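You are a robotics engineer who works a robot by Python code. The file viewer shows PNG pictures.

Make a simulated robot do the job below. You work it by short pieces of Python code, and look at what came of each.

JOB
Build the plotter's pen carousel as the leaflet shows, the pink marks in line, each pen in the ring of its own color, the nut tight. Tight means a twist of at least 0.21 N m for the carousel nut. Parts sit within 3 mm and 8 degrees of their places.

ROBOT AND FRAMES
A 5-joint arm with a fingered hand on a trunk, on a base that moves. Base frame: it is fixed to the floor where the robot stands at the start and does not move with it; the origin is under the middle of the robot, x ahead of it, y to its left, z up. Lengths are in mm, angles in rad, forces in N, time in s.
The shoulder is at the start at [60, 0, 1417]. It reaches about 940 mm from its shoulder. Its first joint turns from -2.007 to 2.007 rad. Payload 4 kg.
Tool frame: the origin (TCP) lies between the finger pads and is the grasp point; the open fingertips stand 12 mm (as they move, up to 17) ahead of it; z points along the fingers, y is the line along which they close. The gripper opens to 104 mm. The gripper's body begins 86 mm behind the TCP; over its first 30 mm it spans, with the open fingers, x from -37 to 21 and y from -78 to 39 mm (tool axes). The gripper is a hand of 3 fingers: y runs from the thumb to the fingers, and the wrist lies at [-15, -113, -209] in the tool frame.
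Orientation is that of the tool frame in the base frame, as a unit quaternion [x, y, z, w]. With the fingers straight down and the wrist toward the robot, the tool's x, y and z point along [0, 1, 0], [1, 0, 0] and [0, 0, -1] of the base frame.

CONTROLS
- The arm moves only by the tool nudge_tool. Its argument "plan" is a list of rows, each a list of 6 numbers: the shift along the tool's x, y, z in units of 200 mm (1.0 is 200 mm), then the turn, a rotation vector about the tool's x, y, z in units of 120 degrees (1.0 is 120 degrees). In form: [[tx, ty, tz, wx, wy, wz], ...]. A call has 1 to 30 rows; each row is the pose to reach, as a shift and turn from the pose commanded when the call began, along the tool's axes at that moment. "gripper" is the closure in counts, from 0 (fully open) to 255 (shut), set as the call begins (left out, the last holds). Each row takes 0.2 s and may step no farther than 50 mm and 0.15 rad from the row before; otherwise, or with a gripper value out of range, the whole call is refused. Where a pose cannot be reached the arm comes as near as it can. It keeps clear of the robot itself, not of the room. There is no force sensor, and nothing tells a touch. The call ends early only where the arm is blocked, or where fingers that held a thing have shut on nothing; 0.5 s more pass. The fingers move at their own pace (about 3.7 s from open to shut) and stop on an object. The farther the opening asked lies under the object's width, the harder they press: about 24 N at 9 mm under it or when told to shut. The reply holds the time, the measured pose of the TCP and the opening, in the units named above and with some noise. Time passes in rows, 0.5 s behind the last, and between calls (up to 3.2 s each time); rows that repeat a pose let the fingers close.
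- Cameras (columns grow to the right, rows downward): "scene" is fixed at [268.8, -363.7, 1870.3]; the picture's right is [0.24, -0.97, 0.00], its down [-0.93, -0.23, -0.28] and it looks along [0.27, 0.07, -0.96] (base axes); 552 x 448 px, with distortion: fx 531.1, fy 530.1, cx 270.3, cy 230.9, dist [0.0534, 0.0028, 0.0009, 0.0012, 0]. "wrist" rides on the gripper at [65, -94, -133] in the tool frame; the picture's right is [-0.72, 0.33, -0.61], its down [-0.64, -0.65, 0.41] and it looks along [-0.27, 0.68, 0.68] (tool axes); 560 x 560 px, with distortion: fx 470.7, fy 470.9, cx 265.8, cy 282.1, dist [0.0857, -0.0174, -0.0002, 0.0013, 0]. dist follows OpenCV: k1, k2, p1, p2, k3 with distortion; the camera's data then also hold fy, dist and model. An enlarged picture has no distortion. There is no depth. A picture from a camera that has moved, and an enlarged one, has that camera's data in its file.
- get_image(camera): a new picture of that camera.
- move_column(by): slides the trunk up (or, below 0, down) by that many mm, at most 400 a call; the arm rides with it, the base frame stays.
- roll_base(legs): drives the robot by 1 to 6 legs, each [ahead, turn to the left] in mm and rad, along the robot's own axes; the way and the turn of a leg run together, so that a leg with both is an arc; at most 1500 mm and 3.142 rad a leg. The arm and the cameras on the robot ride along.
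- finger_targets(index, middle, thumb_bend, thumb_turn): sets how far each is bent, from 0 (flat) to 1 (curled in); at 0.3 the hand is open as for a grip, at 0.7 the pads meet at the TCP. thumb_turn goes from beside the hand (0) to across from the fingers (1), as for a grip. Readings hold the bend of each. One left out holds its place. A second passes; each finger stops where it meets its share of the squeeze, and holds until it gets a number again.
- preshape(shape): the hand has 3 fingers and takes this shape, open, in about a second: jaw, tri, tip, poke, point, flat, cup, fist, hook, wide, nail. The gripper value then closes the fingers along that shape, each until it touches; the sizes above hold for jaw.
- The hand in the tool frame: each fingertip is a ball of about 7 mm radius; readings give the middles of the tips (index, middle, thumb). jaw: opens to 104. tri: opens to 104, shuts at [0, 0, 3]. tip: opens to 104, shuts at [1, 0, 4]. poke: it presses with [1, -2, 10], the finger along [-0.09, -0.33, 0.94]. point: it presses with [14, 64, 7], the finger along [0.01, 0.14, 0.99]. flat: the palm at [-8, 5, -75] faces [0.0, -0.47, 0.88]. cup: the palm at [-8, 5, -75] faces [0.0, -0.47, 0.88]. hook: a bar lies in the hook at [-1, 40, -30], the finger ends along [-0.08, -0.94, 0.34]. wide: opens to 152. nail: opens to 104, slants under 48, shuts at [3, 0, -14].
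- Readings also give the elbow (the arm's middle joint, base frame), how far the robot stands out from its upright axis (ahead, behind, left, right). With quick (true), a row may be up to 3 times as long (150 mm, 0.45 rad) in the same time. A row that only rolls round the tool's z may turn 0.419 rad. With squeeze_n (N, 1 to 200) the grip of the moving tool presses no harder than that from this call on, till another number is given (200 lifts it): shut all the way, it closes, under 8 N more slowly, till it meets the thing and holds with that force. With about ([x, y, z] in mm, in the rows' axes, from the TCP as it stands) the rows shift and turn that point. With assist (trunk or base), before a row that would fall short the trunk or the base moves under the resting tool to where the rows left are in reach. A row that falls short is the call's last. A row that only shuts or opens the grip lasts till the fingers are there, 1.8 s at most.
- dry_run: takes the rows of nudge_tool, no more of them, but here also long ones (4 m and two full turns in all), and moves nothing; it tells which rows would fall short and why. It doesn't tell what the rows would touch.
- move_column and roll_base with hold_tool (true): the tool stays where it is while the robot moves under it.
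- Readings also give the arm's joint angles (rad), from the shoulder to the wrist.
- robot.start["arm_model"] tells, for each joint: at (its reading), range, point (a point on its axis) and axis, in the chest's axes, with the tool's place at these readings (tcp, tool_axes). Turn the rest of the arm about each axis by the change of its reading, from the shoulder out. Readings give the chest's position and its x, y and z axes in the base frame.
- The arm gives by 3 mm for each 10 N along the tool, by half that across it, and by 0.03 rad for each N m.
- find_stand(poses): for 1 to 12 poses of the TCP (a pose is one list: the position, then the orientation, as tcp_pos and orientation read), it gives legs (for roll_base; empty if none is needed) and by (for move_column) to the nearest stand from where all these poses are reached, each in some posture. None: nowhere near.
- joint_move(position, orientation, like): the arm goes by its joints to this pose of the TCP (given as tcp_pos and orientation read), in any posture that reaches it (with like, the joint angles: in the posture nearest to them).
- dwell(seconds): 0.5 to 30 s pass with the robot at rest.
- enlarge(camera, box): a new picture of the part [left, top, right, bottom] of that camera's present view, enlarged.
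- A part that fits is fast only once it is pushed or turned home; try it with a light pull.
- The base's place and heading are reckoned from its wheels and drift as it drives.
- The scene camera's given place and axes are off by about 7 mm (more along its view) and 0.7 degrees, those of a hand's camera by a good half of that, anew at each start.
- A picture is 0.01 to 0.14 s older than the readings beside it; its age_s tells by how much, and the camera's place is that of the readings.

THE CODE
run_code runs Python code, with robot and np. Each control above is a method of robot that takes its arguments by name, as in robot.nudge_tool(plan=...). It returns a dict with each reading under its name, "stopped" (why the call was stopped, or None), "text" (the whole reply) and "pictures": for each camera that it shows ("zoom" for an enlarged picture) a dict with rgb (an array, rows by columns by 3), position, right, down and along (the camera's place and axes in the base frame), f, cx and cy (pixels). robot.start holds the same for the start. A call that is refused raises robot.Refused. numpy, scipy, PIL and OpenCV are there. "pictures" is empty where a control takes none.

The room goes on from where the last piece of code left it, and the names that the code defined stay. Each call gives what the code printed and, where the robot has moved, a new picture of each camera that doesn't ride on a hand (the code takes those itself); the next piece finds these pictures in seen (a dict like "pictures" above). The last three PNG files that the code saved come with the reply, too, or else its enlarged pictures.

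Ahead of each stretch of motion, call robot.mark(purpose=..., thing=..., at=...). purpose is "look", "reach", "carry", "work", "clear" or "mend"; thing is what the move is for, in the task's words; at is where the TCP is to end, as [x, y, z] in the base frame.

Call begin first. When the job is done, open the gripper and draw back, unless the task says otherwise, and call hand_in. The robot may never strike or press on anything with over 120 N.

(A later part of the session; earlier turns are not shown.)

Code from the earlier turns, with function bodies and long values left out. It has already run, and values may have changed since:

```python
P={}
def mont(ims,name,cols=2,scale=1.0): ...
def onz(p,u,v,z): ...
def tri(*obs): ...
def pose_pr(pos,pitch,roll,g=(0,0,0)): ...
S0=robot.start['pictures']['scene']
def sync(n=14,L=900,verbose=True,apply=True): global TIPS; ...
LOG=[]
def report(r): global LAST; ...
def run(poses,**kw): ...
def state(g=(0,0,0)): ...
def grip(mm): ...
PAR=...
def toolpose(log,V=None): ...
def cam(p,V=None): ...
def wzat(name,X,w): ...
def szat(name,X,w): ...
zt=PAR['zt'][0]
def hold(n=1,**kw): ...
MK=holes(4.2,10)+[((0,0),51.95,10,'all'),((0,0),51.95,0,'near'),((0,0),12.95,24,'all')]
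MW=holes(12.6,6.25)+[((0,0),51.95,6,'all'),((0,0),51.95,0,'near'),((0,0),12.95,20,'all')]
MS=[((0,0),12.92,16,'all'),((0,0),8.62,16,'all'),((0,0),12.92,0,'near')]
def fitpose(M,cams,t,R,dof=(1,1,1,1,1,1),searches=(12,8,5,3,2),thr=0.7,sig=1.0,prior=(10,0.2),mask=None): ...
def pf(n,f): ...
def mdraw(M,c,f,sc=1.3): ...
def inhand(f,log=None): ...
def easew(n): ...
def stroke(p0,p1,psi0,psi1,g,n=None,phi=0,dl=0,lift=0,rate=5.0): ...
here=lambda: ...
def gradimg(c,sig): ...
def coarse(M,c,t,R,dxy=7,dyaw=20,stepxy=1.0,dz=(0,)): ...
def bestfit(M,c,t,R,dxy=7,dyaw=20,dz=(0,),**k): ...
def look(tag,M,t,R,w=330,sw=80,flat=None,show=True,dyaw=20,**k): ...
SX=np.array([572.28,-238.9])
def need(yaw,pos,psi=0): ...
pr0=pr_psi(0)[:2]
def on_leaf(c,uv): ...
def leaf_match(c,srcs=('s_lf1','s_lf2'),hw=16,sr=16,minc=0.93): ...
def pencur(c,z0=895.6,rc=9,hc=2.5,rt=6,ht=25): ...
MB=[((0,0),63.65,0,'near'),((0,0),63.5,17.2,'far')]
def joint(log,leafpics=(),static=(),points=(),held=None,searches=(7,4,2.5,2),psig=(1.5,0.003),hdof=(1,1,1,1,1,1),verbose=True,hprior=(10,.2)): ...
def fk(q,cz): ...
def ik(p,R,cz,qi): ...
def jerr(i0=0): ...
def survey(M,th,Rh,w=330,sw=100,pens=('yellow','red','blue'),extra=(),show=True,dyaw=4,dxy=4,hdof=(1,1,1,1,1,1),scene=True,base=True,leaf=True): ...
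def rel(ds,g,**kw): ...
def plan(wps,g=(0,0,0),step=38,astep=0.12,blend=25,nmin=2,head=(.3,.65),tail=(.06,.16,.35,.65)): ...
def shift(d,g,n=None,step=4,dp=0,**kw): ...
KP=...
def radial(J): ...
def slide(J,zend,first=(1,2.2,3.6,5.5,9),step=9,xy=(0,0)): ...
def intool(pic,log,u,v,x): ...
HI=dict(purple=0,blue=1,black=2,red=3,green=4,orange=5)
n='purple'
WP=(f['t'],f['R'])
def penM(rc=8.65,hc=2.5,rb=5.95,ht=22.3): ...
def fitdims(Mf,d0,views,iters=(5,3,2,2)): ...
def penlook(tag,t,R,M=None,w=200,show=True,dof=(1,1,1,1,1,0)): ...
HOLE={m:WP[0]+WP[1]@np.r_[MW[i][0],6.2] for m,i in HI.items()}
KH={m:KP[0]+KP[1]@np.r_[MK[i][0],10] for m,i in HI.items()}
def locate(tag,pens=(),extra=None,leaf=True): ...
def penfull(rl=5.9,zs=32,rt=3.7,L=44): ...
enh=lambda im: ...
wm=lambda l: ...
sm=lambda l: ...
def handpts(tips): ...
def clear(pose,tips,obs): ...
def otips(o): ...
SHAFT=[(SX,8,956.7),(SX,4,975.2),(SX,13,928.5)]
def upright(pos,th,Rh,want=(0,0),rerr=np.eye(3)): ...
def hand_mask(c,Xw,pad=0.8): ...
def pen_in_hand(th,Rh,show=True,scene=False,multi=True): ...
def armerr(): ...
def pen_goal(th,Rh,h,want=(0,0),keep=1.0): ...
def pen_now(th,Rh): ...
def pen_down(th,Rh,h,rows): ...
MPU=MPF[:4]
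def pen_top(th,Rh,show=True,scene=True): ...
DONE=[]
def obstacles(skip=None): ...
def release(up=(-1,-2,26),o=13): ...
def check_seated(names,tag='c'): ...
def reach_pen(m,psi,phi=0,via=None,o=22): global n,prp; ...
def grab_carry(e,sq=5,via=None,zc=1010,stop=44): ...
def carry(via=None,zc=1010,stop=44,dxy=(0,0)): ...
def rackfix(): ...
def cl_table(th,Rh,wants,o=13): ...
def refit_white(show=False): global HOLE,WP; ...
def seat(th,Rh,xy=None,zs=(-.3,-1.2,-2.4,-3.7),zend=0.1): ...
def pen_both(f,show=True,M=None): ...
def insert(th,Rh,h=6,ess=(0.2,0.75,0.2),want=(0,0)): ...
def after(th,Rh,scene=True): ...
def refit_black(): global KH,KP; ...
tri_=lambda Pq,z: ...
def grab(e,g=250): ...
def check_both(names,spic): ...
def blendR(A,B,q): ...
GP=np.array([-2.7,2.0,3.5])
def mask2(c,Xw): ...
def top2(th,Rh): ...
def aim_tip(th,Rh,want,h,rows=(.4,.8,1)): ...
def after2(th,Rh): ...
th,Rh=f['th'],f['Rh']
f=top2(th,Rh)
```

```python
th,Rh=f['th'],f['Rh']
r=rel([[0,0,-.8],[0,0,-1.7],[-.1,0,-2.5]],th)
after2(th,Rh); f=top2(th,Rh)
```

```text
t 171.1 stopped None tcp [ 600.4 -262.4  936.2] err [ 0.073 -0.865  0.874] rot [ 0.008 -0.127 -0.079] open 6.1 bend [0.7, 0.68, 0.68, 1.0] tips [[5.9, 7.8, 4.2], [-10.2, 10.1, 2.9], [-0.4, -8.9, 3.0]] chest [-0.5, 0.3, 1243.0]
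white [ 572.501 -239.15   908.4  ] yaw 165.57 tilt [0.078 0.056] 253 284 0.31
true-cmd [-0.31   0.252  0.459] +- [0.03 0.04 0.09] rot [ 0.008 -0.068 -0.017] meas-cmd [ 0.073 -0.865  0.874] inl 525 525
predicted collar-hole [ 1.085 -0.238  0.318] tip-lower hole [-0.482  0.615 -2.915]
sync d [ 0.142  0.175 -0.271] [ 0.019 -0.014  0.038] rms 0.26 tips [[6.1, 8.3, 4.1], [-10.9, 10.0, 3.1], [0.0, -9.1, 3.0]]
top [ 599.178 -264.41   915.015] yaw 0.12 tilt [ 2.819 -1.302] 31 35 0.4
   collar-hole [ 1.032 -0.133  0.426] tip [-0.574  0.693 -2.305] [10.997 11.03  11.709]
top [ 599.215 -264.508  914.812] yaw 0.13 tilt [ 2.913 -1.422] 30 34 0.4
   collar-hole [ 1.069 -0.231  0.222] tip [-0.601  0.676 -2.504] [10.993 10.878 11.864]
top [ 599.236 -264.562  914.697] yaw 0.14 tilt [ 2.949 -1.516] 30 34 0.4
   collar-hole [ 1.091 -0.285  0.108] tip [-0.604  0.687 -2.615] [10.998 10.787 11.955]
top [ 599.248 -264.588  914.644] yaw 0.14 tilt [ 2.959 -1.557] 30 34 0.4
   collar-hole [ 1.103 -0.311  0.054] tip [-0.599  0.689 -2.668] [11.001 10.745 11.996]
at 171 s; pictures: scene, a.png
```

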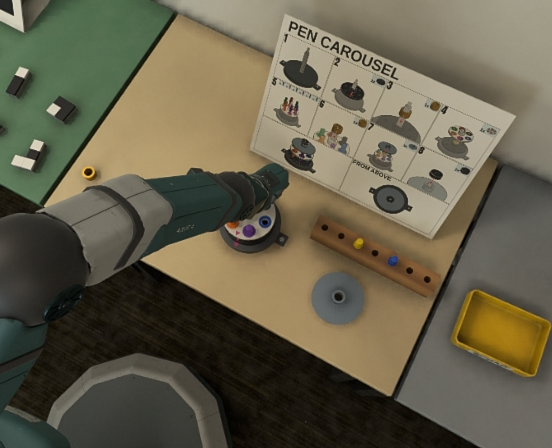

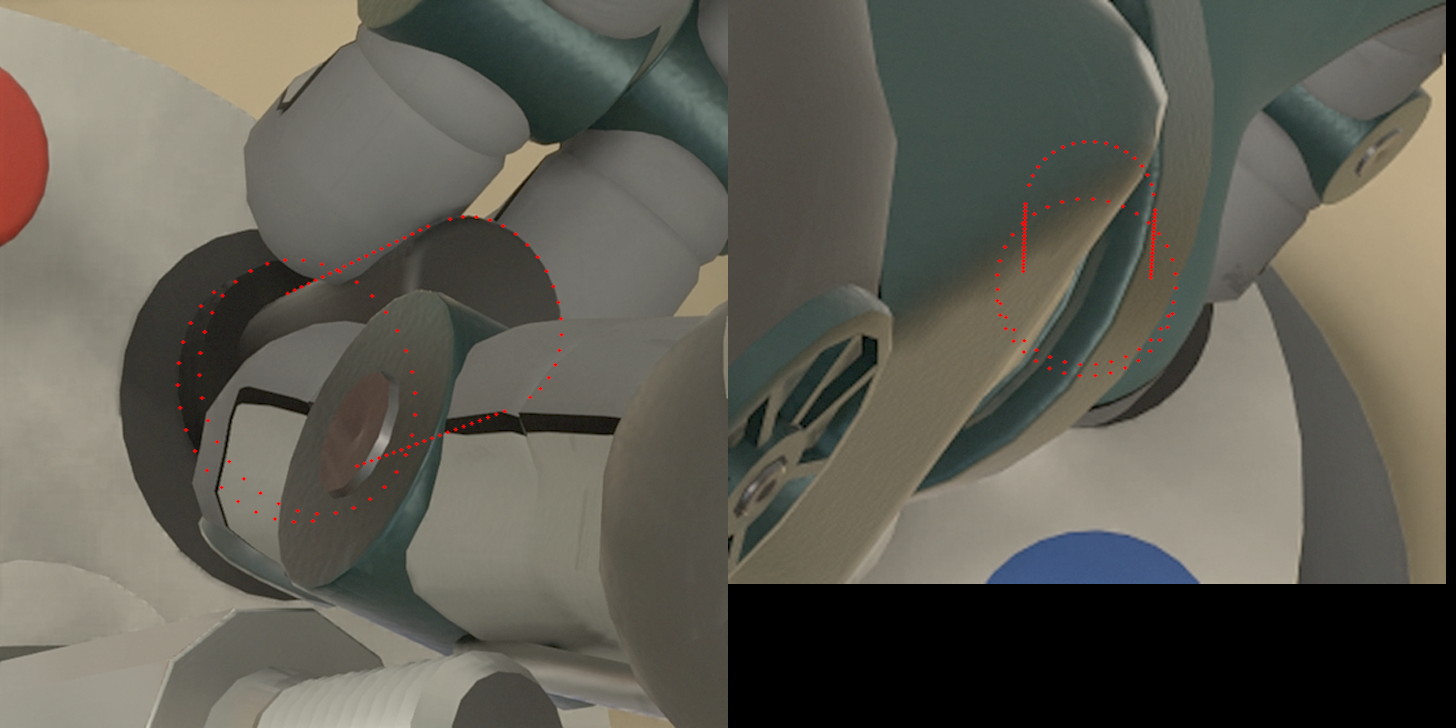

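```python
robot.mark(purpose='clear',thing='black pen',at=[598,-266,968])
r=robot.finger_targets(index=0.63,middle=0.63,thumb_bend=0.665); report(r); sync()
DONE.append('black')
st=state(GP); ds=[[-1.3,-.3,1,3],[-2.4,-.8,5,6],[-2.5,-1.5,14,7],[-2,-3,25,5],[-1,-5,34,2]]
print([clear(pose_pr(st[:3]+d[:3],st[3]+np.radians(d[3]),st[4],GP),TIPS,obstacles()).round(1)[[0,1,2,7]] for d in ds])
r=rel(ds,GP)
```

```text
t 172.4 stopped None tcp [ 600.4 -262.4  936.2] err [ 0.073 -0.865  0.874] rot [ 0.008 -0.127 -0.079] open 12.8 bend [0.63, 0.63, 0.68, 1.0] tips [[5.8, 15.5, 4.3], [-11.1, 15.4, 2.6], [-0.1, -11.2, 2.7]] chest [-0.6, 0.3, 1243.0]
sync d [ 0.062  0.222 -0.169] [ 0.025 -0.017  0.033] rms 0.27 tips [[6.0, 16.1, 3.9], [-11.0, 16.0, 3.0], [0.0, -11.0, 3.1]]
[array([ 0.9,  1.2,  5. , -2.1]), array([ 2.9,  3.8,  7.7, -1.7]), array([ 6.1,  6.1, 15.5,  3.2]), array([ 9.9,  8.7, 25.6, 11.1]), array([14.7, 12.3, 34.1, 20.3])]
t 173.9 stopped None tcp [ 599.2 -267.4  969.8] err [-0.33  -1.022  0.595] rot [-0.005  0.123 -0.091] open 15.0 bend [0.63, 0.62, 0.66, 1.0] tips [[5.8, 15.5, 4.3], [-11.0, 16.9, 3.3], [-0.7, -12.6, 3.6]] chest [-0.5, 0.3, 1243.0]
at 174 s; pictures: scene
```

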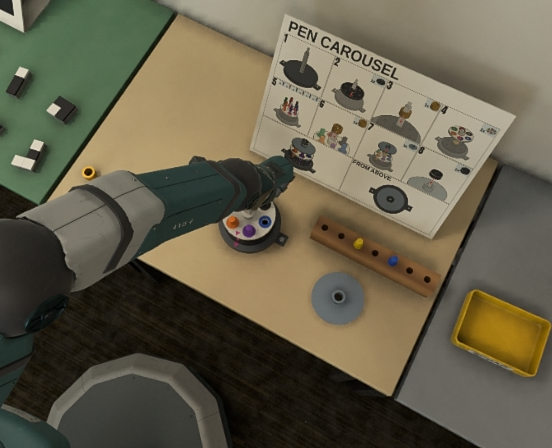

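```python
locate('c'); wzat('wc_black',HOLE['black']+[0,0,10],150)
GP=np.array([-2.3,1.2,3.5]); st=state(GP)
e=reach_pen('blue',-2,via=[[st[0]-6,st[1]-50,990,*st[3:]]])
refit_white(); P['s_k5']=P['s_k']
f=max((fitpose(MPU,[cam('wc_black'),cam('s_k5')],HOLE['black']+[0,0,z],np.eye(3),dof=(1,1,1,1,1,0),searches=(8,5,3,2),prior=(1,.05),thr=.4) for z in(0,1.5,3)),key=lambda q:q['n']); print('black',f['t']-HOLE['black'],f['tilt'],f['n'],f['N'])
```

```text
true-cmd [-0.524 -0.877  0.333] +- [0.05 0.07 0.12] rot [ 0.064  0.084 -0.018] meas-cmd [-0.33  -1.022  0.595] inl 492 492
[np.float64(14.3), np.float64(32.3), np.float64(60.6), np.float64(80.7), np.float64(72.7), np.float64(52.6), np.float64(43.6), np.float64(43.1), np.float64(37.0), np.float64(21.9), np.float64(8.5), np.float64(5.3), np.float64(5.3), np.float64(5.3)]
t 176.9 stopped None tcp [ 551.  -526.9  916.3] err [ 1.41  -0.509 -0.559] rot [-0.174 -0.017  0.162] open 20.8 bend [0.62, 0.61, 0.62, 1.0] tips [[6.4, 18.2, 3.9], [-11.5, 18.1, 4.5], [0.7, -19.3, 2.8]] chest [-0.4, 0.1, 1243.0]
true-cmd [1.531 1.84  0.541] +- [0.06 0.17 0.2 ] rot [-0.063  0.065  0.315] meas-cmd [ 1.41  -0.509 -0.559] inl 116 119
correction [-0.84  -0.731 -0.544] in tool [-1.126  0.021  0.517]
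white [ 572.46  -239.114  908.4  ] yaw 165.47 tilt [0.078 0.056] 429 459 0.27
black [ 0.375 -0.592  0.036] [0.045 0.331] 191 212
at 177 s; pictures: scene, a.png
```

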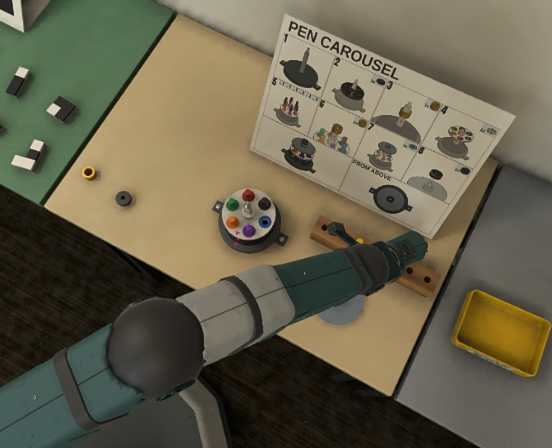

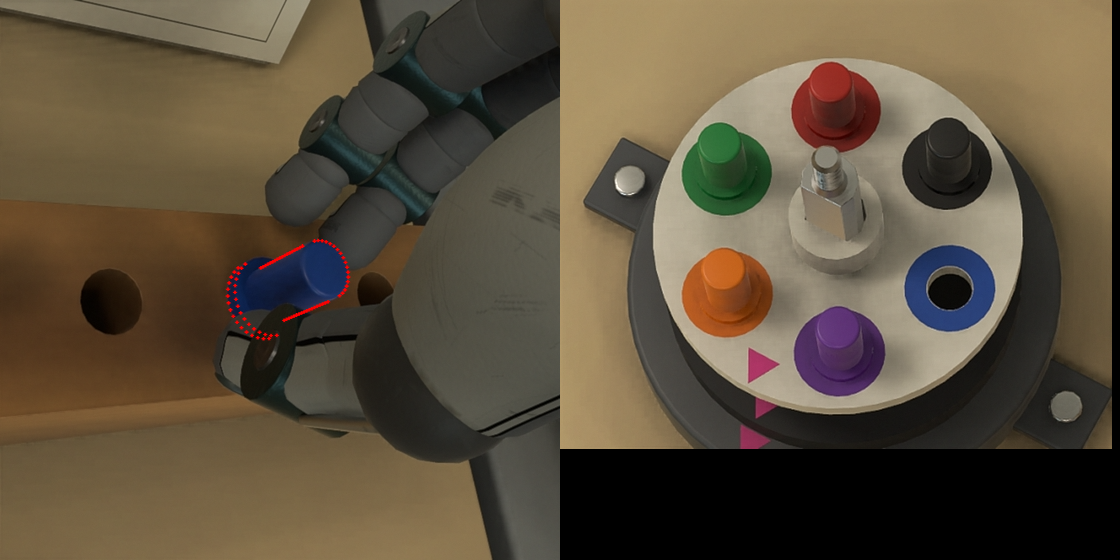

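```python
grab(e*.8+[0,0,.5])
GP=np.array([-2.7,1.2,3.5])
f=carry(zc=1002,stop=47); f=pen_both(f); th,Rh=f['th'],f['Rh']; cl_table(th,Rh,[(0,0)])
```

```text
t 178.2 stopped None tcp [ 550.5 -527.1  916.8] err [ 1.579 -0.123 -0.124] rot [-0.282 -0.056  0.232] open 8.5 bend [0.68, 0.69, 0.66, 1.0] tips [[6.0, 10.1, 3.2], [-11.1, 9.0, 3.3], [-0.1, -10.1, 1.9]] chest [-0.6, 0.2, 1243.0]
hand [50, 53, 61, 76, 81, 76, 74, 76, 85, 98, 90, 65, 43, 27, 22, 21, 21]
pen [62, 62, 62, 58, 40, 26, 26, 26, 49, 75, 76, 52, 31, 19, 18, 18, 18]
t 182.1 stopped None tcp [ 563.4 -272.5  981.1] err [-0.428 -0.787 -0.07 ] rot [-0.01  -0.069 -0.108] open 6.9 bend [0.69, 0.69, 0.67, 1.0] tips [[5.5, 8.8, 3.3], [-11.1, 9.0, 3.3], [-0.1, -10.1, 1.9]] chest [-0.5, 0.2, 1243.0]
true-cmd [0.379 0.292 0.464] +- [0.05 0.07 0.11] rot [-0.103 -0.027  0.082] meas-cmd [-0.428 -0.787 -0.07 ] inl 561 561
pen (wrist) [ 564.344 -273.994  961.102] yaw 0.14 tilt [ 1.147 -2.219] 116 138 0.44
grip [-2.581  2.07   4.487] r [10.481 10.953 12.508] z [17.469 17.431 18.119]
collar-hole [ 0.88  -0.134 46.456] tip-lower hole [ 0.348  1.228 43.12 ]
pen (both) [ 564.216 -273.791  961.381] yaw 0.14 tilt [ 1.087 -2.173] 182 220 0.46
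grip [-2.468  1.833  4.209] r [10.557 11.197 12.241] z [17.192 17.152 17.866] collar-hole [ 0.751  0.069 46.735] tip-lower hole [ 0.26   1.399 43.397]
(0, 0) [140.852   0.263]
   0 [16.3 20.3 11.7  3.8 33.  52.1 38.4  6.4] [16.9 20.9 12.1  0.3 31.4 52.  38.1  4.9]
   4 [16.3 20.3 12.8  5.9 34.3 52.4 38.8  8.1] [16.9 20.9 13.   2.2 32.4 52.2 38.2  6.1]
   10 [16.3 20.3 15.7  9.  36.4 53.1 39.5 10.9] [16.9 20.9 15.6  5.  34.2 52.6 38.7  8.3]
   15 [16.3 20.3 19.  11.7 38.2 53.7 40.4 13.6] [16.9 20.9 18.6  7.5 35.7 53.1 39.3 10.4]
   20 [16.3 20.3 22.7 14.5 40.1 54.6 41.5 16.3] [16.9 20.9 22.2 10.5 37.3 53.9 40.4 13.2]
   30 [17.  20.3 31.1 21.8 44.1 57.6 45.2 23.2] [17.3 20.9 30.3 18.4 41.2 56.7 44.  20.6]
at 182 s; pictures: scene, a.png
```

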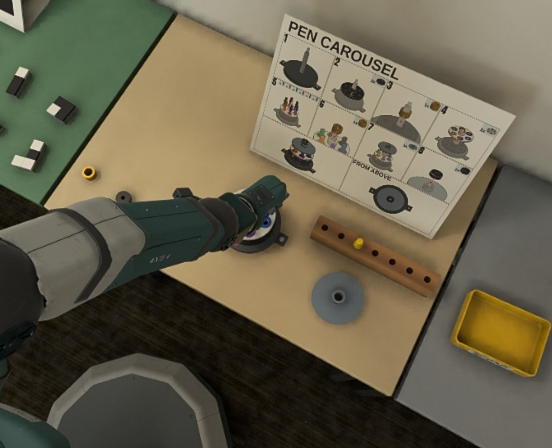

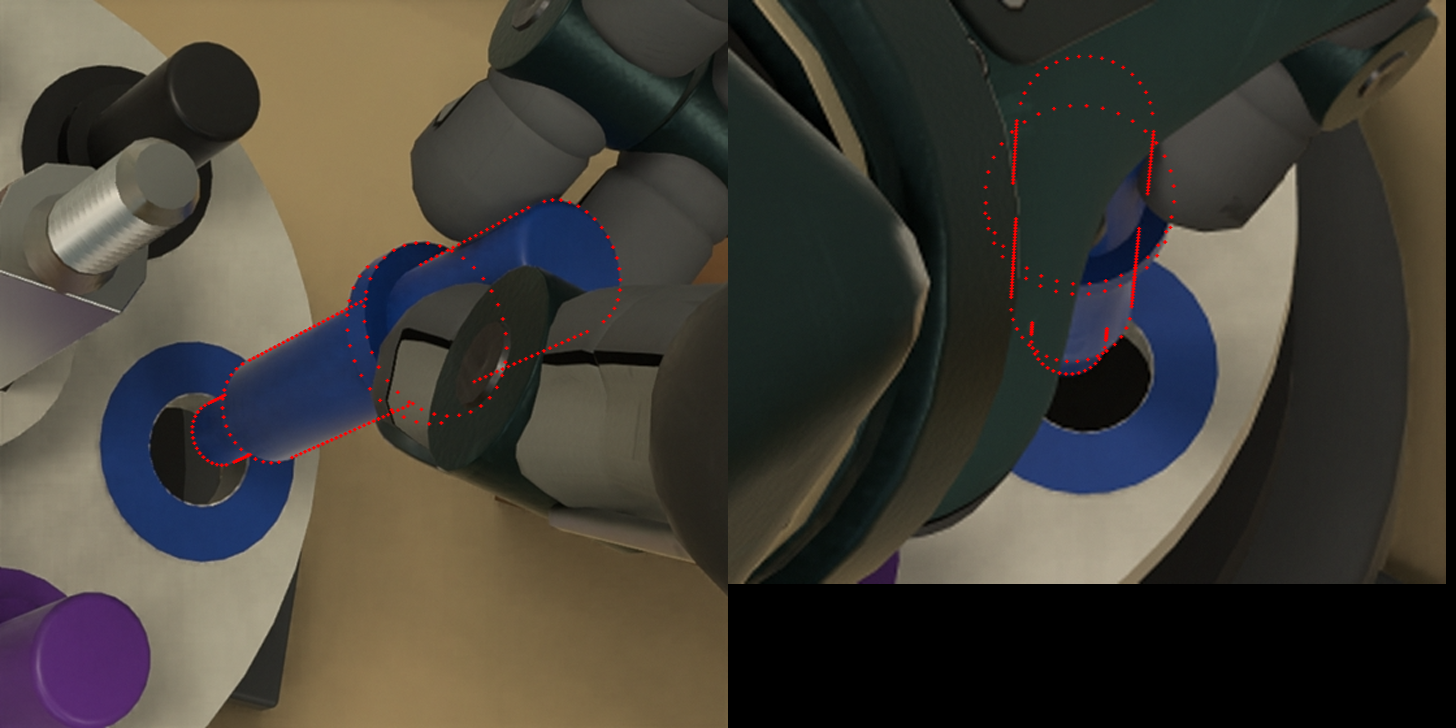

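```python
f=insert(th,Rh,h=5.2,ess=(0.4,0.7,0.6))
```

```text
[np.float64(20.7), np.float64(20.9), np.float64(20.8), np.float64(19.1), np.float64(17.7), np.float64(17.1), np.float64(13.6), np.float64(9.9), np.float64(7.5), np.float64(6.3)]
t 184.4 stopped None tcp [ 563.3 -272.2  941.7] err [ 0.854 -0.847  2.31 ] rot [ 0.238 -0.052 -0.307] open 5.8 bend [0.7, 0.69, 0.67, 1.0] tips [[6.1, 8.9, 3.9], [-11.1, 9.0, 3.3], [-0.1, -10.1, 1.9]] chest [-0.5, 0.3, 1243.0]
white [ 572.274 -239.066  908.4  ] yaw 164.87 tilt [0.079 0.055] 149 211 0.39
true-cmd [-0.071  0.484  1.436] +- [0.04 0.05 0.09] rot [ 0.166 -0.126 -0.223] meas-cmd [ 0.854 -0.847  2.31 ] inl 590 590
predicted collar-hole [-0.018 -0.22   6.029] tip-lower hole [-0.222 -0.13   2.656]
top [ 562.655 -273.853  920.624] yaw 1.68 tilt [ 0.121 -1.137] 59 66 0.43
in-hand shift [-0.051 -0.253  0.041] collar-hole [-0.26  -0.137  5.978] tip-lower hole [-0.635  0.623  2.613]
at 184 s; pictures: scene, a.png
```

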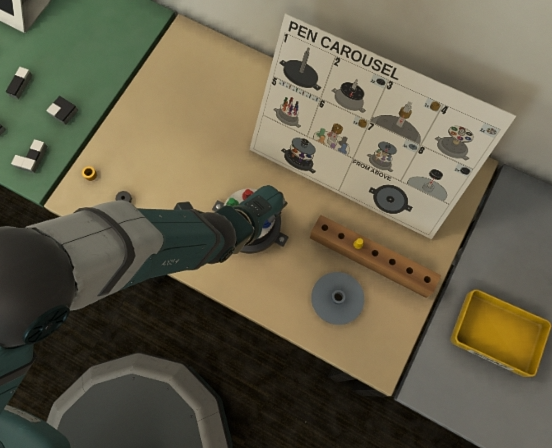

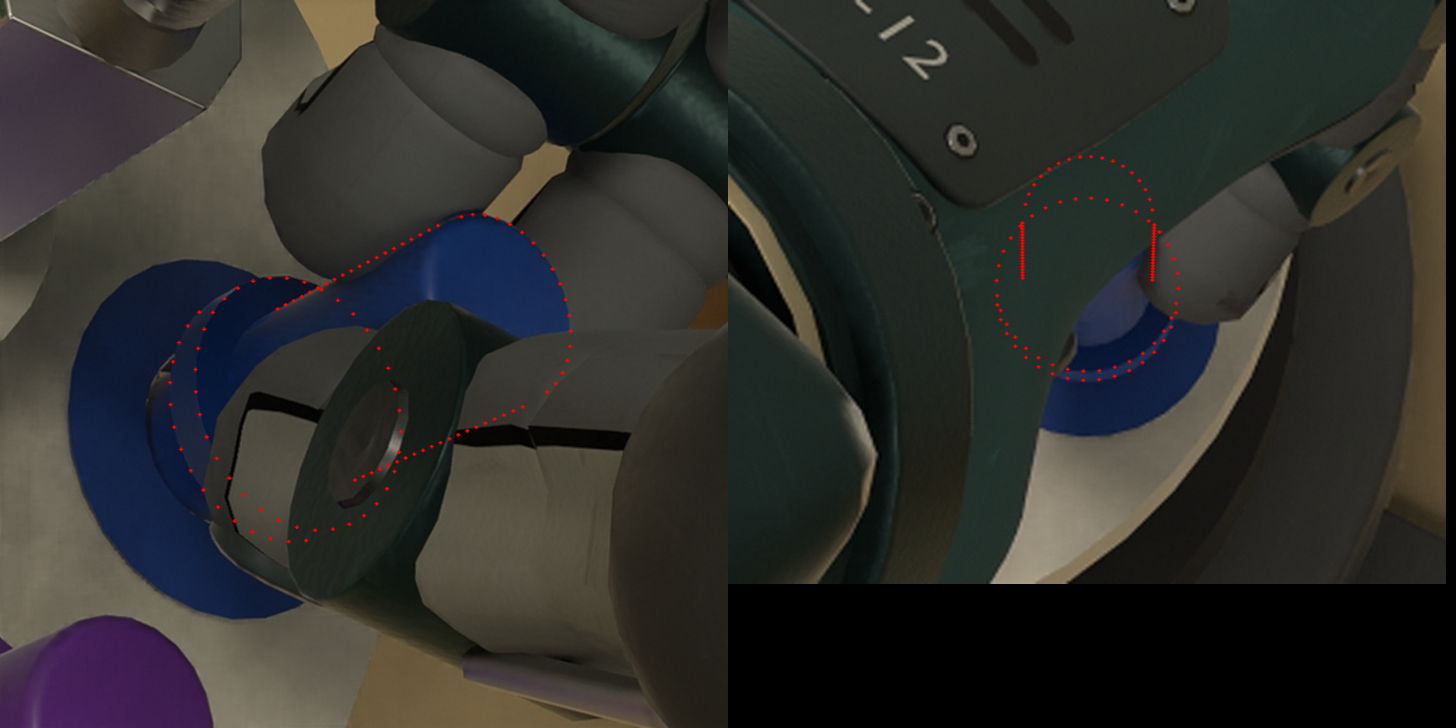

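```python
th,Rh=f['th'],blendR(Rh,f['Rh'],.8)
r=seat(th,Rh,zs=(-.7,-1.7,-2.8,-4.0),zend=0.7)
f=after(th,Rh)
```

```text
seat corr [0.551 0.161] [-0.537 -1.22 ] 5.278140582531409
t 185.7 stopped None tcp [ 562.1 -270.6  935.1] err [-0.808  0.267  1.041] rot [ 0.075  0.075 -0.173] open 5.8 bend [0.7, 0.69, 0.67, 1.0] tips [[6.1, 8.9, 3.9], [-11.1, 9.0, 3.3], [-0.1, -10.1, 1.9]] chest [-0.5, 0.3, 1243.0]
white [ 572.273 -239.056  908.4  ] yaw 164.82 tilt [0.079 0.055] 167 217 0.42
true-cmd [-0.939  0.891  1.731] +- [0.04 0.04 0.08] rot [ 0.117  0.109 -0.112] meas-cmd [-0.808  0.267  1.041] inl 614 614
predicted collar-hole [-0.622  0.396  0.995] tip-lower hole [-1.109  0.356 -2.378]
top [ 562.417 -273.316  915.557] yaw 2.87 tilt [-0.032 -0.426] 61 65 0.47
in-hand shift [0.066 0.14  0.089] collar-hole [-0.465  0.382  0.911] tip-lower hole [-0.767  0.67  -2.461]
at 186 s; pictures: scene, a.png
```

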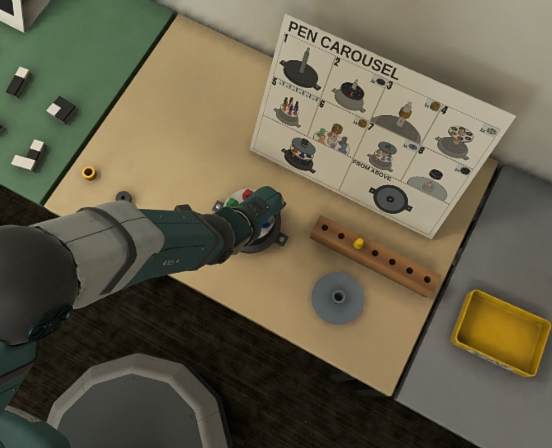

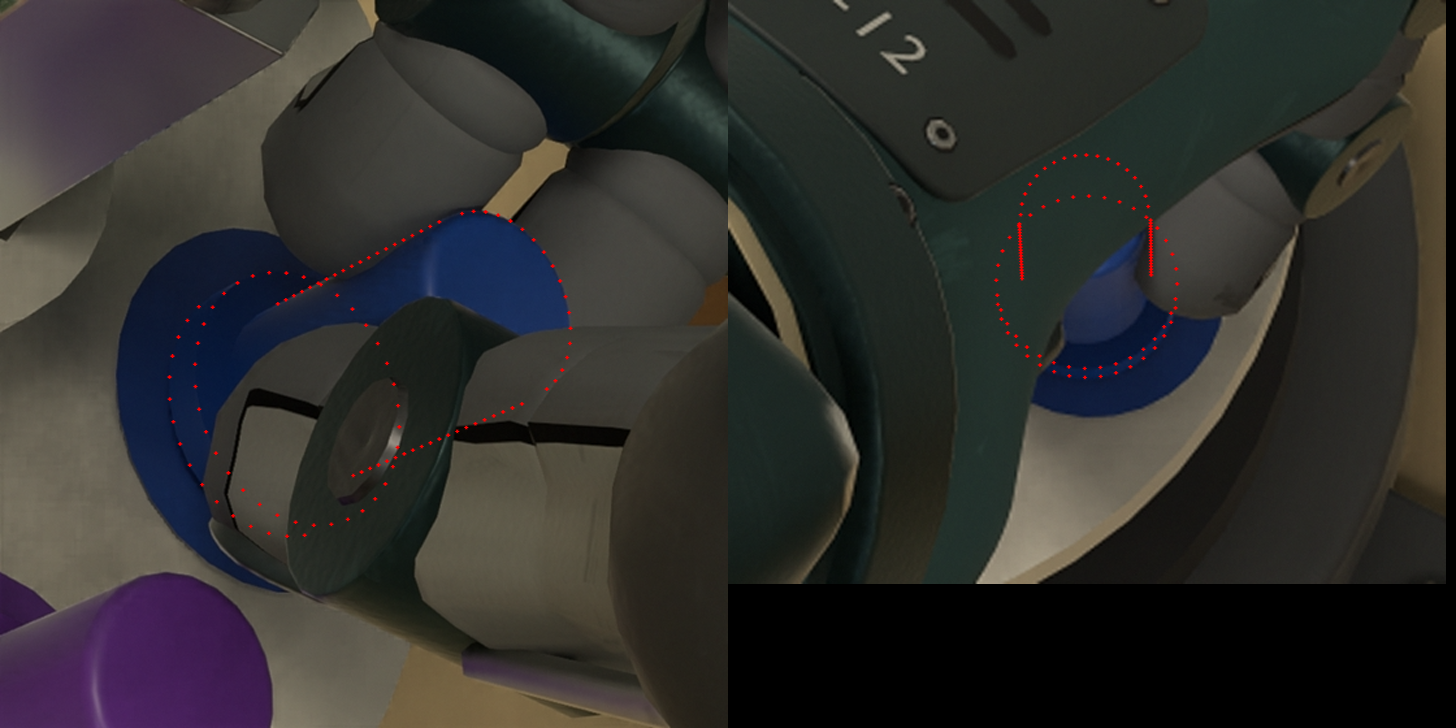

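```python
r=release(up=(1,-1,30))
locate('c'); wzat('wc_all',[*SX,925],330)
print(tri((cam('w1'),108,8),(cam('w3'),362,95),(cam(S0),175,12)))
szat('tmp',[595,130,855],70); f=fitpose(MS,[cam('tmp')],[*PAR['sp1'],zt],np.eye(3),dof=(1,1,0,0,0,0)); pf('sp1',f)
for uv in [(43,197),(100,118)]: print(onz(cam(S0),*uv,870))
mont([P['tmp']['rgb'],P['wc_all']['rgb']],'a.png')
```

```text
[np.float64(0.4), np.float64(1.5), np.float64(2.9), np.float64(10.2), np.float64(15.5)]
t 187.6 stopped None tcp [ 564.6 -271.8  964.9] err [0.69  0.067 0.841] rot [ 0.075  0.075 -0.136] open 14.0 bend [0.65, 0.65, 0.64, 1.0] tips [[6.4, 13.1, 4.3], [-10.6, 13.2, 4.1], [-0.2, -13.3, 3.5]] chest [-0.6, 0.4, 1243.0]
true-cmd [0.468 1.118 1.001] +- [0.05 0.08 0.11] rot [ 0.058  0.155 -0.045] meas-cmd [0.69  0.067 0.841] inl 532 535
(array([1031.192,   63.684,  847.176]), [1.33, 1.79, 3.07])
sp1 [595.41  112.705 850.431] yaw 0.0 tilt [0. 0.] 111 111 0.16
[520.037 180.639 870.   ]
[718.067 128.457 870.   ]
at 188 s; pictures: scene, a.png
```

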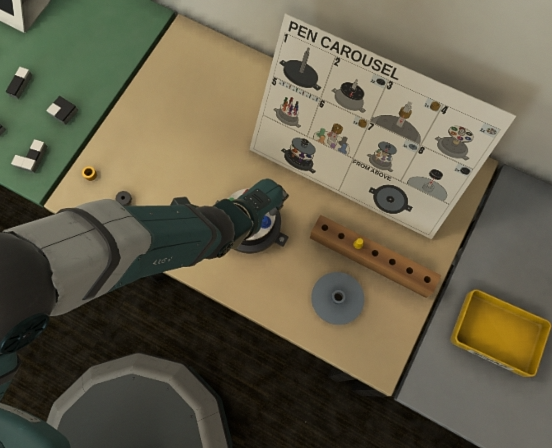

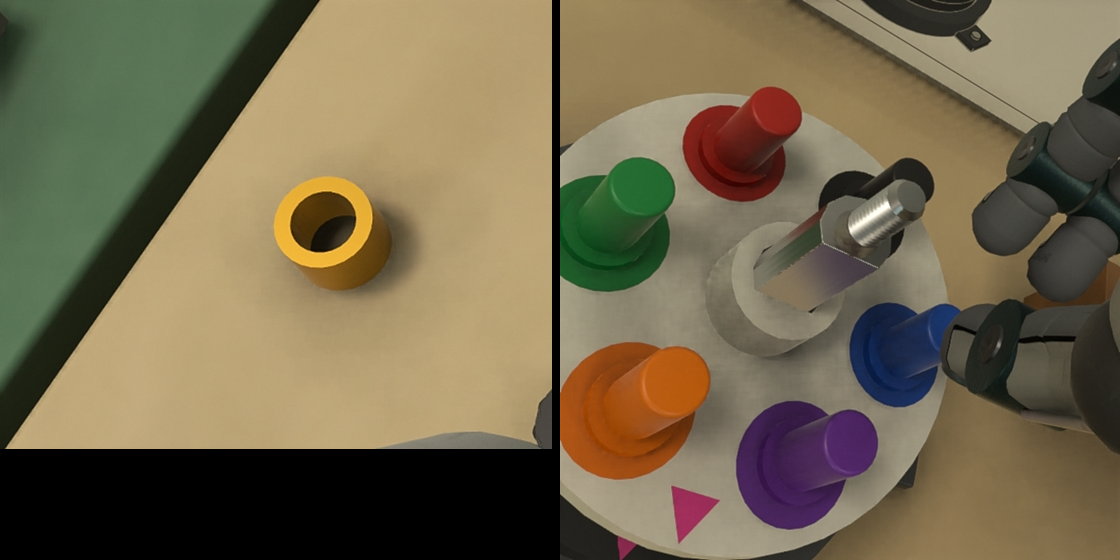

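```python
sp=f['t'][:2].copy(); G=np.array([-2.4,0.8,3.5]); st=state(G)
path=plan([[st[0],st[1]-2,1005,*st[3:]],[572,-150,1005,*pr0],[*(sp-[0,.3]),930,*pr0],[*(sp-[0,.3]),zt+13,*pr0]],G,blend=(26,50,50),step=36)
print([round(clear(p_,otips(38),obstacles()).min()) for p_ in path])
robot.mark(purpose='reach',thing='second brass spacer',at=[float(v) for v in path[-1][0]])
r=run(path,gripper=grip(38))
refit_white(); P['s_k6']=P['s_k']
for m in HI:
    f=max((fitpose(MPU,[cam('wc_all'),cam('s_k6')],HOLE[m]+[0,0,z],np.eye(3),dof=(1,1,1,1,1,0),searches=(6,4,3,2),prior=(1,.05),thr=.4) for z in(0,1.5,3)),key=lambda q:q['n']); print(m,f['t']-HOLE[m],f['tilt'],f['n'],f['N'])
fw_,fs_=look('sp',MS,[*sp,zt],np.eye(3),w=200,sw=60,flat=zt,dyaw=0,dof=(1,1,1,1,1,0))
mont([P['s_k6']['rgb']],'b.png',cols=1,scale=1.3)
```

```text
[24, 29, 28, 26, 47, 68, 87, 114, 144, 176, 210, 244, 276, 292, 294, 294, 293, 293]
t 191.5 stopped None tcp [594.2 115.5 866.6] err [ 0.016  0.882 -0.331] rot [ 0.058  0.249 -0.072] open 37.4 bend [0.55, 0.55, 0.57, 1.0] tips [[6.0, 26.0, 4.3], [-11.1, 26.5, 4.2], [0.2, -26.8, 3.0]] chest [-0.6, 0.5, 1243.0]
white [ 572.188 -239.055  908.4  ] yaw 164.68 tilt [0.079 0.055] 423 460 0.26
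purple [ 0.419 -0.59  -0.296] [-0.074  0.517] 182 216
blue [-0.254  0.286 -0.151] [-0.357  0.138] 182 216
black [ 0.413 -0.626 -0.077] [-0.631  0.945] 166 214
red [-0.241  0.307  0.013] [-0.936  0.85 ] 184 216
green [0.505 0.354 0.013] [-0.374  0.384] 174 206
orange [ 0.155 -0.725 -0.283] [-0.145  0.291] 175 213
wrist [595.806 113.023 850.629] yaw -0.0 tilt [-0.3   -0.081] 104 108 0.3
scene [595.436 112.712 850.431] yaw 4.34 tilt [0. 0.] 92 99 0.22
origin in tool [-2.31   1.249 16.132] tips r [26.19  26.822 28.062] z [11.651 11.739 13.342]
at 192 s; pictures: scene, a.png, b.png
```

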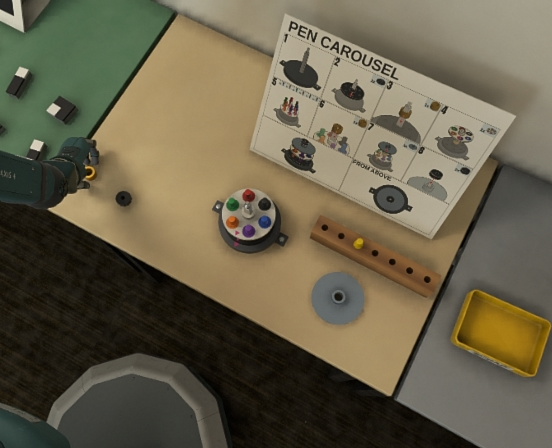

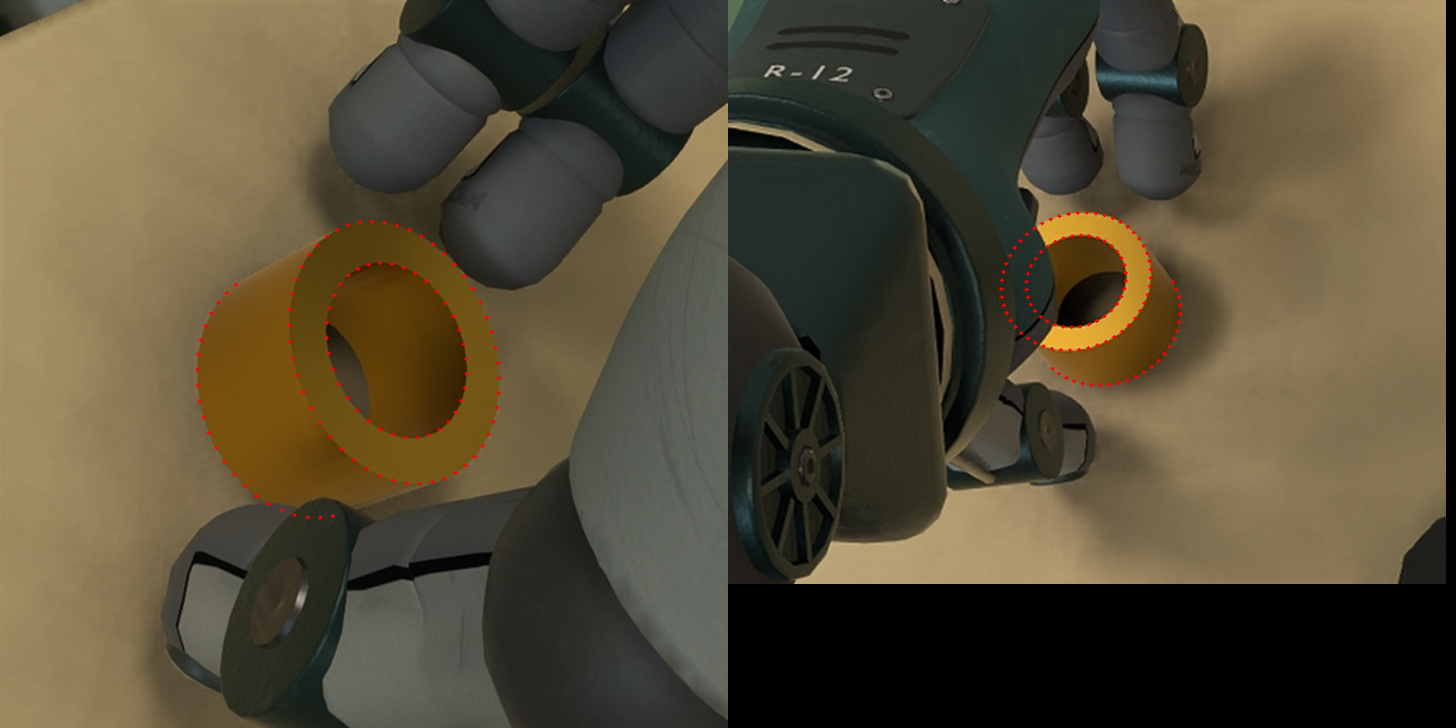

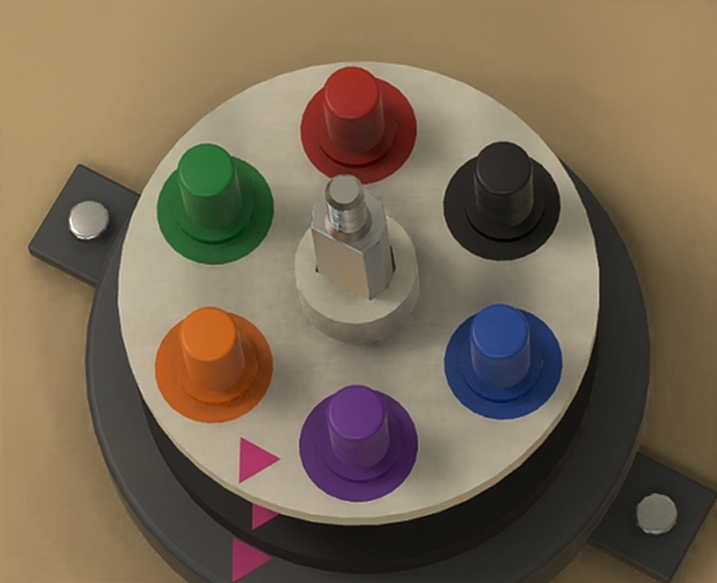

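```python
r=hold(1,gripper=grip(13),squeeze_n=8)
fw_,fs_=look('sp',MS,[*sp,zt],np.eye(3),w=200,sw=60,flat=zt,dyaw=0,dof=(1,1,1,1,1,0),show=False)
th,Rh=inhand(fw_)
assert np.abs(fw_['tilt']).max()<3 and fw_['n']>65 and r['opening']<22
robot.mark(purpose='carry',thing='second brass spacer onto the shaft',at=[572,-236,947])
st=state(th); aim=SX-[0.1,1.1]
r=run(plan([[st[0],st[1],1005,*pr0],[*aim,1005,*pr0],[*aim,961.5,*pr0]],th,blend=(120,24),step=34))
kw=dict(w=200,sw=60,dyaw=0,hdof=(1,1,1,1,1,0),extra=[(MW[:8],*WP)],pens=('yellow',))
J=survey(MS,th,Rh,**kw); print(radial(J))
```

```text
t 192.6 stopped None tcp [594.3 115.4 866.7] err [ 0.116  0.782 -0.231] rot [-0.015  0.161 -0.072] open 21.6 bend [0.62, 0.62, 0.62, 1.0] tips [[6.4, 17.1, 4.9], [-10.9, 18.1, 3.4], [0.0, -16.6, 1.9]] chest [-0.5, 0.4, 1243.0]
wrist [596.735 113.171 850.804] yaw 0.01 tilt [ 0.777 -1.24 ] 87 101 0.42
scene [596.704 112.489 850.431] yaw -11.08 tilt [0. 0.] 81 99 0.43
origin in tool [-2.263  2.139 16.008] tips r [17.345 17.916 19.029] z [11.019 12.935 13.9  ]
t 196.9 stopped None tcp [ 571.2 -237.3  974.7] err [-0.07  -0.278 -2.808] rot [ 0.06  -0.097 -0.1  ] open 18.7 bend [0.64, 0.62, 0.63, 1.0] tips [[6.2, 16.5, 3.2], [-10.8, 17.2, 3.7], [0.3, -17.1, 3.1]] chest [-0.5, 0.2, 1243.0]
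true-cmd [-0.373  0.068 -0.847] +- [0.04 0.04 0.1 ] rot [ 0.058 -0.031 -0.056] meas-cmd [-0.07  -0.278 -2.808] inl 836 845
held [ 570.862 -240.134  960.504] yaw -36.94 tilt [-2.343 -2.603] in tool [-2.882  1.385 16.154]
offset from shaft [-1.418 -1.234] fit 73 88
(np.float64(-0.9418030922738538), np.float64(-3.3730196135561314))
at 197 s; pictures: scene, a.png
```

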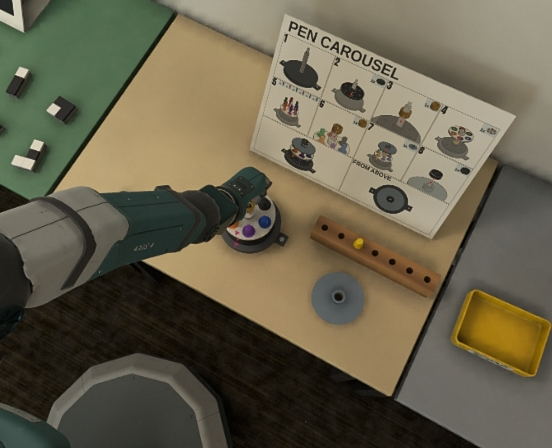

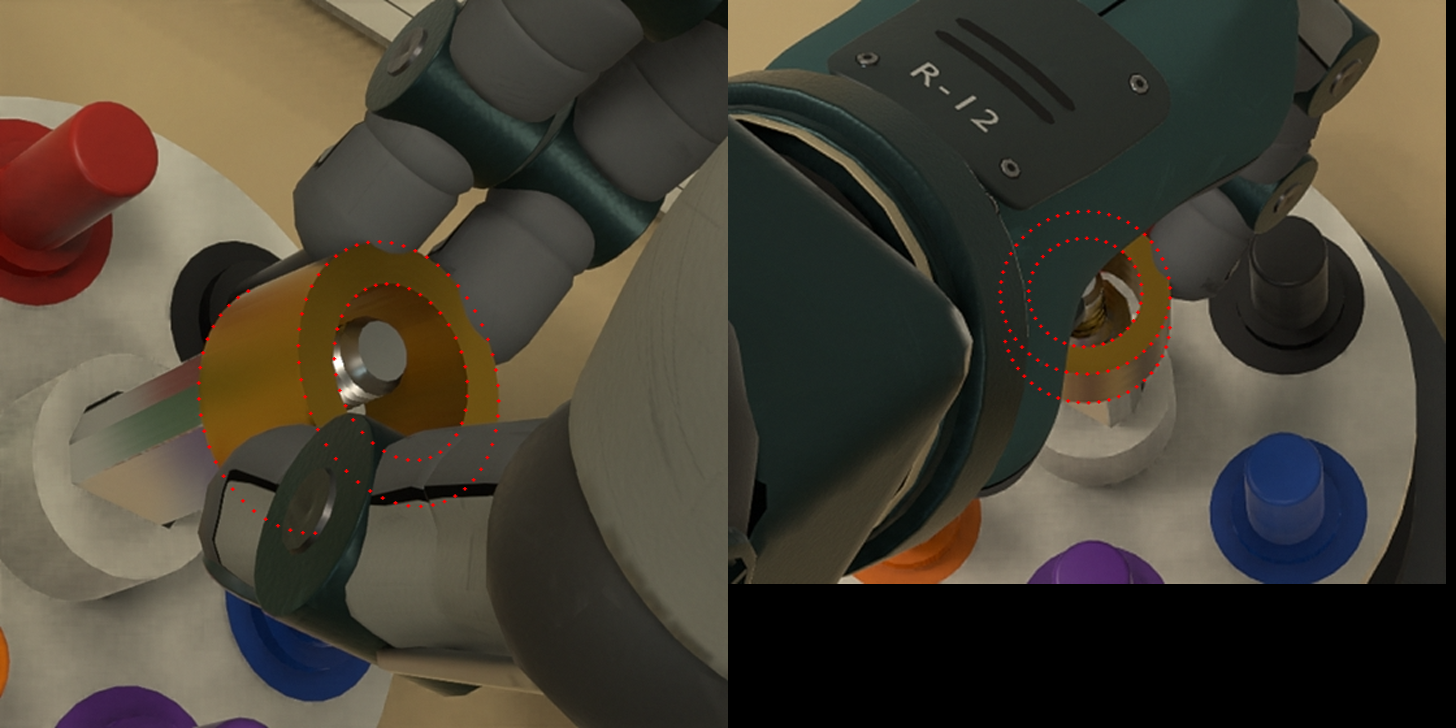

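```python
def centre(J,z,gain=1.0,rows=(.45,.85,1),xy=None):
    th,Rh=J['th'],J['Rh']; pp,R,re=armerr(); st=state(th); y=upright([*SX,z],th,Rh,(0,0),re)
    d=np.r_[((SX if xy is None else xy)-J['t'][:2])*gain,z-J['t'][2],y-st[3:]]; print('corr',d[:3],np.degrees(d[3:]))
    return run([pose_pr((st+d*q)[:3],*(st+d*q)[3:],th)[:2] for q in rows])
r=centre(J,958.2,gain=.75)
J=survey(MS,J['th'],J['Rh'],**kw)
for z in (928.5,931,933): 
    st=state(J['th']); p_=pose_pr([*SX,z],*st[3:],J['th']); print(z,clear(p_,np.array(LAST['fingertips']),obstacles())[3:9].round(1),clear(p_,otips(29),obstacles())[3:9].round(1))
```

```text
corr [ 1.063  0.926 -2.304] [ 0.81  -5.723]
t 197.9 stopped None tcp [ 572.5 -235.5  975.5] err [-0.135 -0.181  0.473] rot [-0.017 -0.007  0.032] open 20.5 bend [0.64, 0.63, 0.63, 1.0] tips [[6.1, 16.0, 3.0], [-10.1, 17.0, 3.9], [0.3, -17.1, 3.1]] chest [-0.4, 0.2, 1243.0]
true-cmd [ 0.091 -0.45   0.085] +- [0.04 0.04 0.09] rot [-0.051 -0.054  0.054] meas-cmd [-0.135 -0.181  0.473] inl 843 855
held [ 572.853 -240.183  959.533] yaw -31.63 tilt [-0.617  1.961] in tool [-3.138  1.952 15.766]
offset from shaft [ 0.573 -1.283] fit 72 91
928.5 [13.4  3.5 18.   4.   2.6 18.4] [11.6  0.  21.5  0.8  0.4 19.5]
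931 [13.9  4.4 18.4  5.5  4.5 18.7] [12.1  1.3 21.7  1.9  2.2 19.8]
933 [14.4  5.4 18.8  6.6  6.  19.2] [12.8  2.6 22.   2.8  3.5 20.2]
at 198 s; pictures: scene, a.png
```

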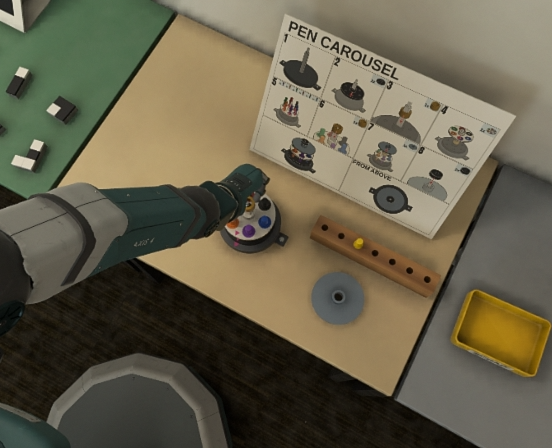

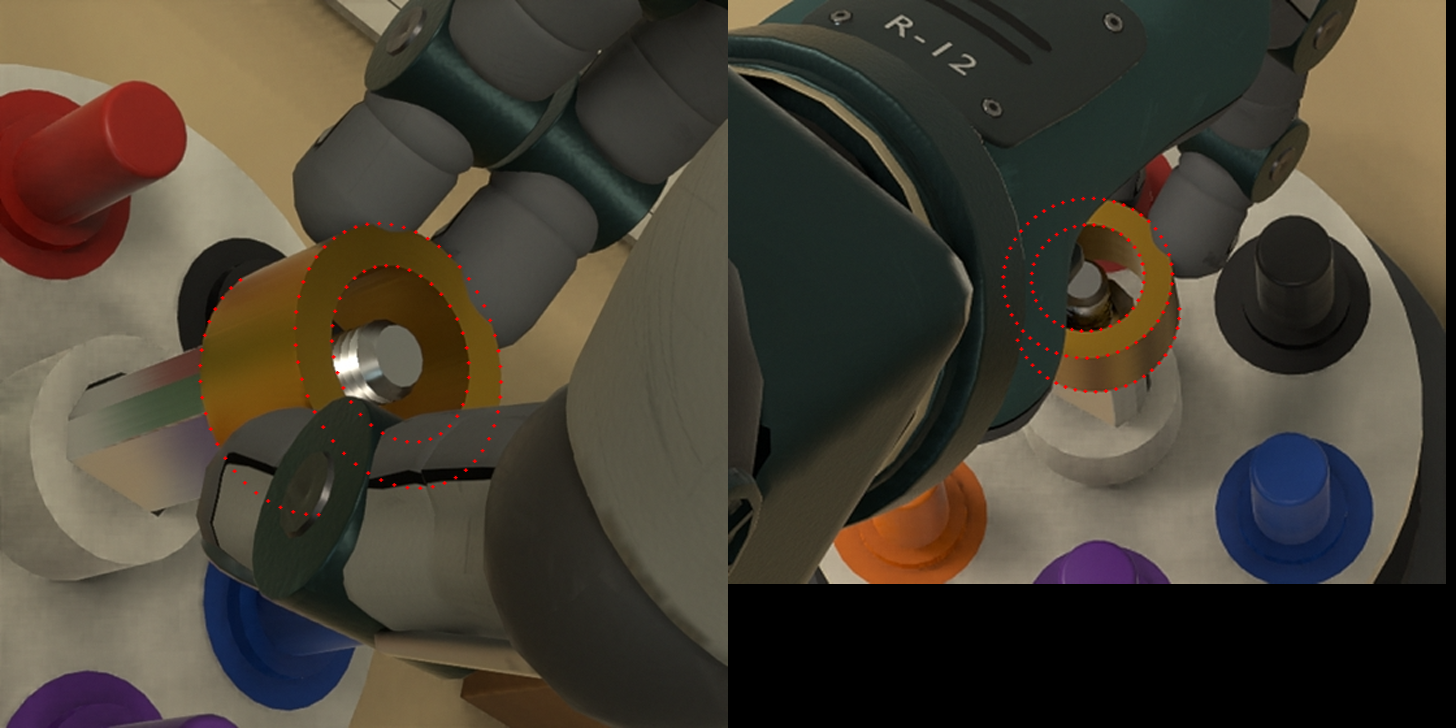

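```python
r=rel([[-.4,.8,-.8,.6,.9],[-.55,1.05,-1.5,.9,1.3]],J['th'])
J=survey(MS,J['th'],J['Rh'],**kw)
```

```text
t 198.6 stopped None tcp [ 572.6 -235.5  972.8] err [ 0.304 -0.938 -0.807] rot [-0.227 -0.181  0.108] open 20.5 bend [0.64, 0.63, 0.63, 1.0] tips [[6.1, 16.0, 3.0], [-10.1, 17.0, 3.9], [0.3, -17.1, 3.1]] chest [-0.5, 0.3, 1243.0]
true-cmd [ 0.1    0.507 -0.491] +- [0.04 0.04 0.1 ] rot [-0.042 -0.177  0.042] meas-cmd [ 0.304 -0.938 -0.807] inl 836 853
held [ 572.298 -238.184  957.44 ] yaw -32.74 tilt [-0.047  0.883] in tool [-3.165  1.914 15.782]
offset from shaft [0.018 0.716] fit 72 93
at 199 s; pictures: scene, a.png
```

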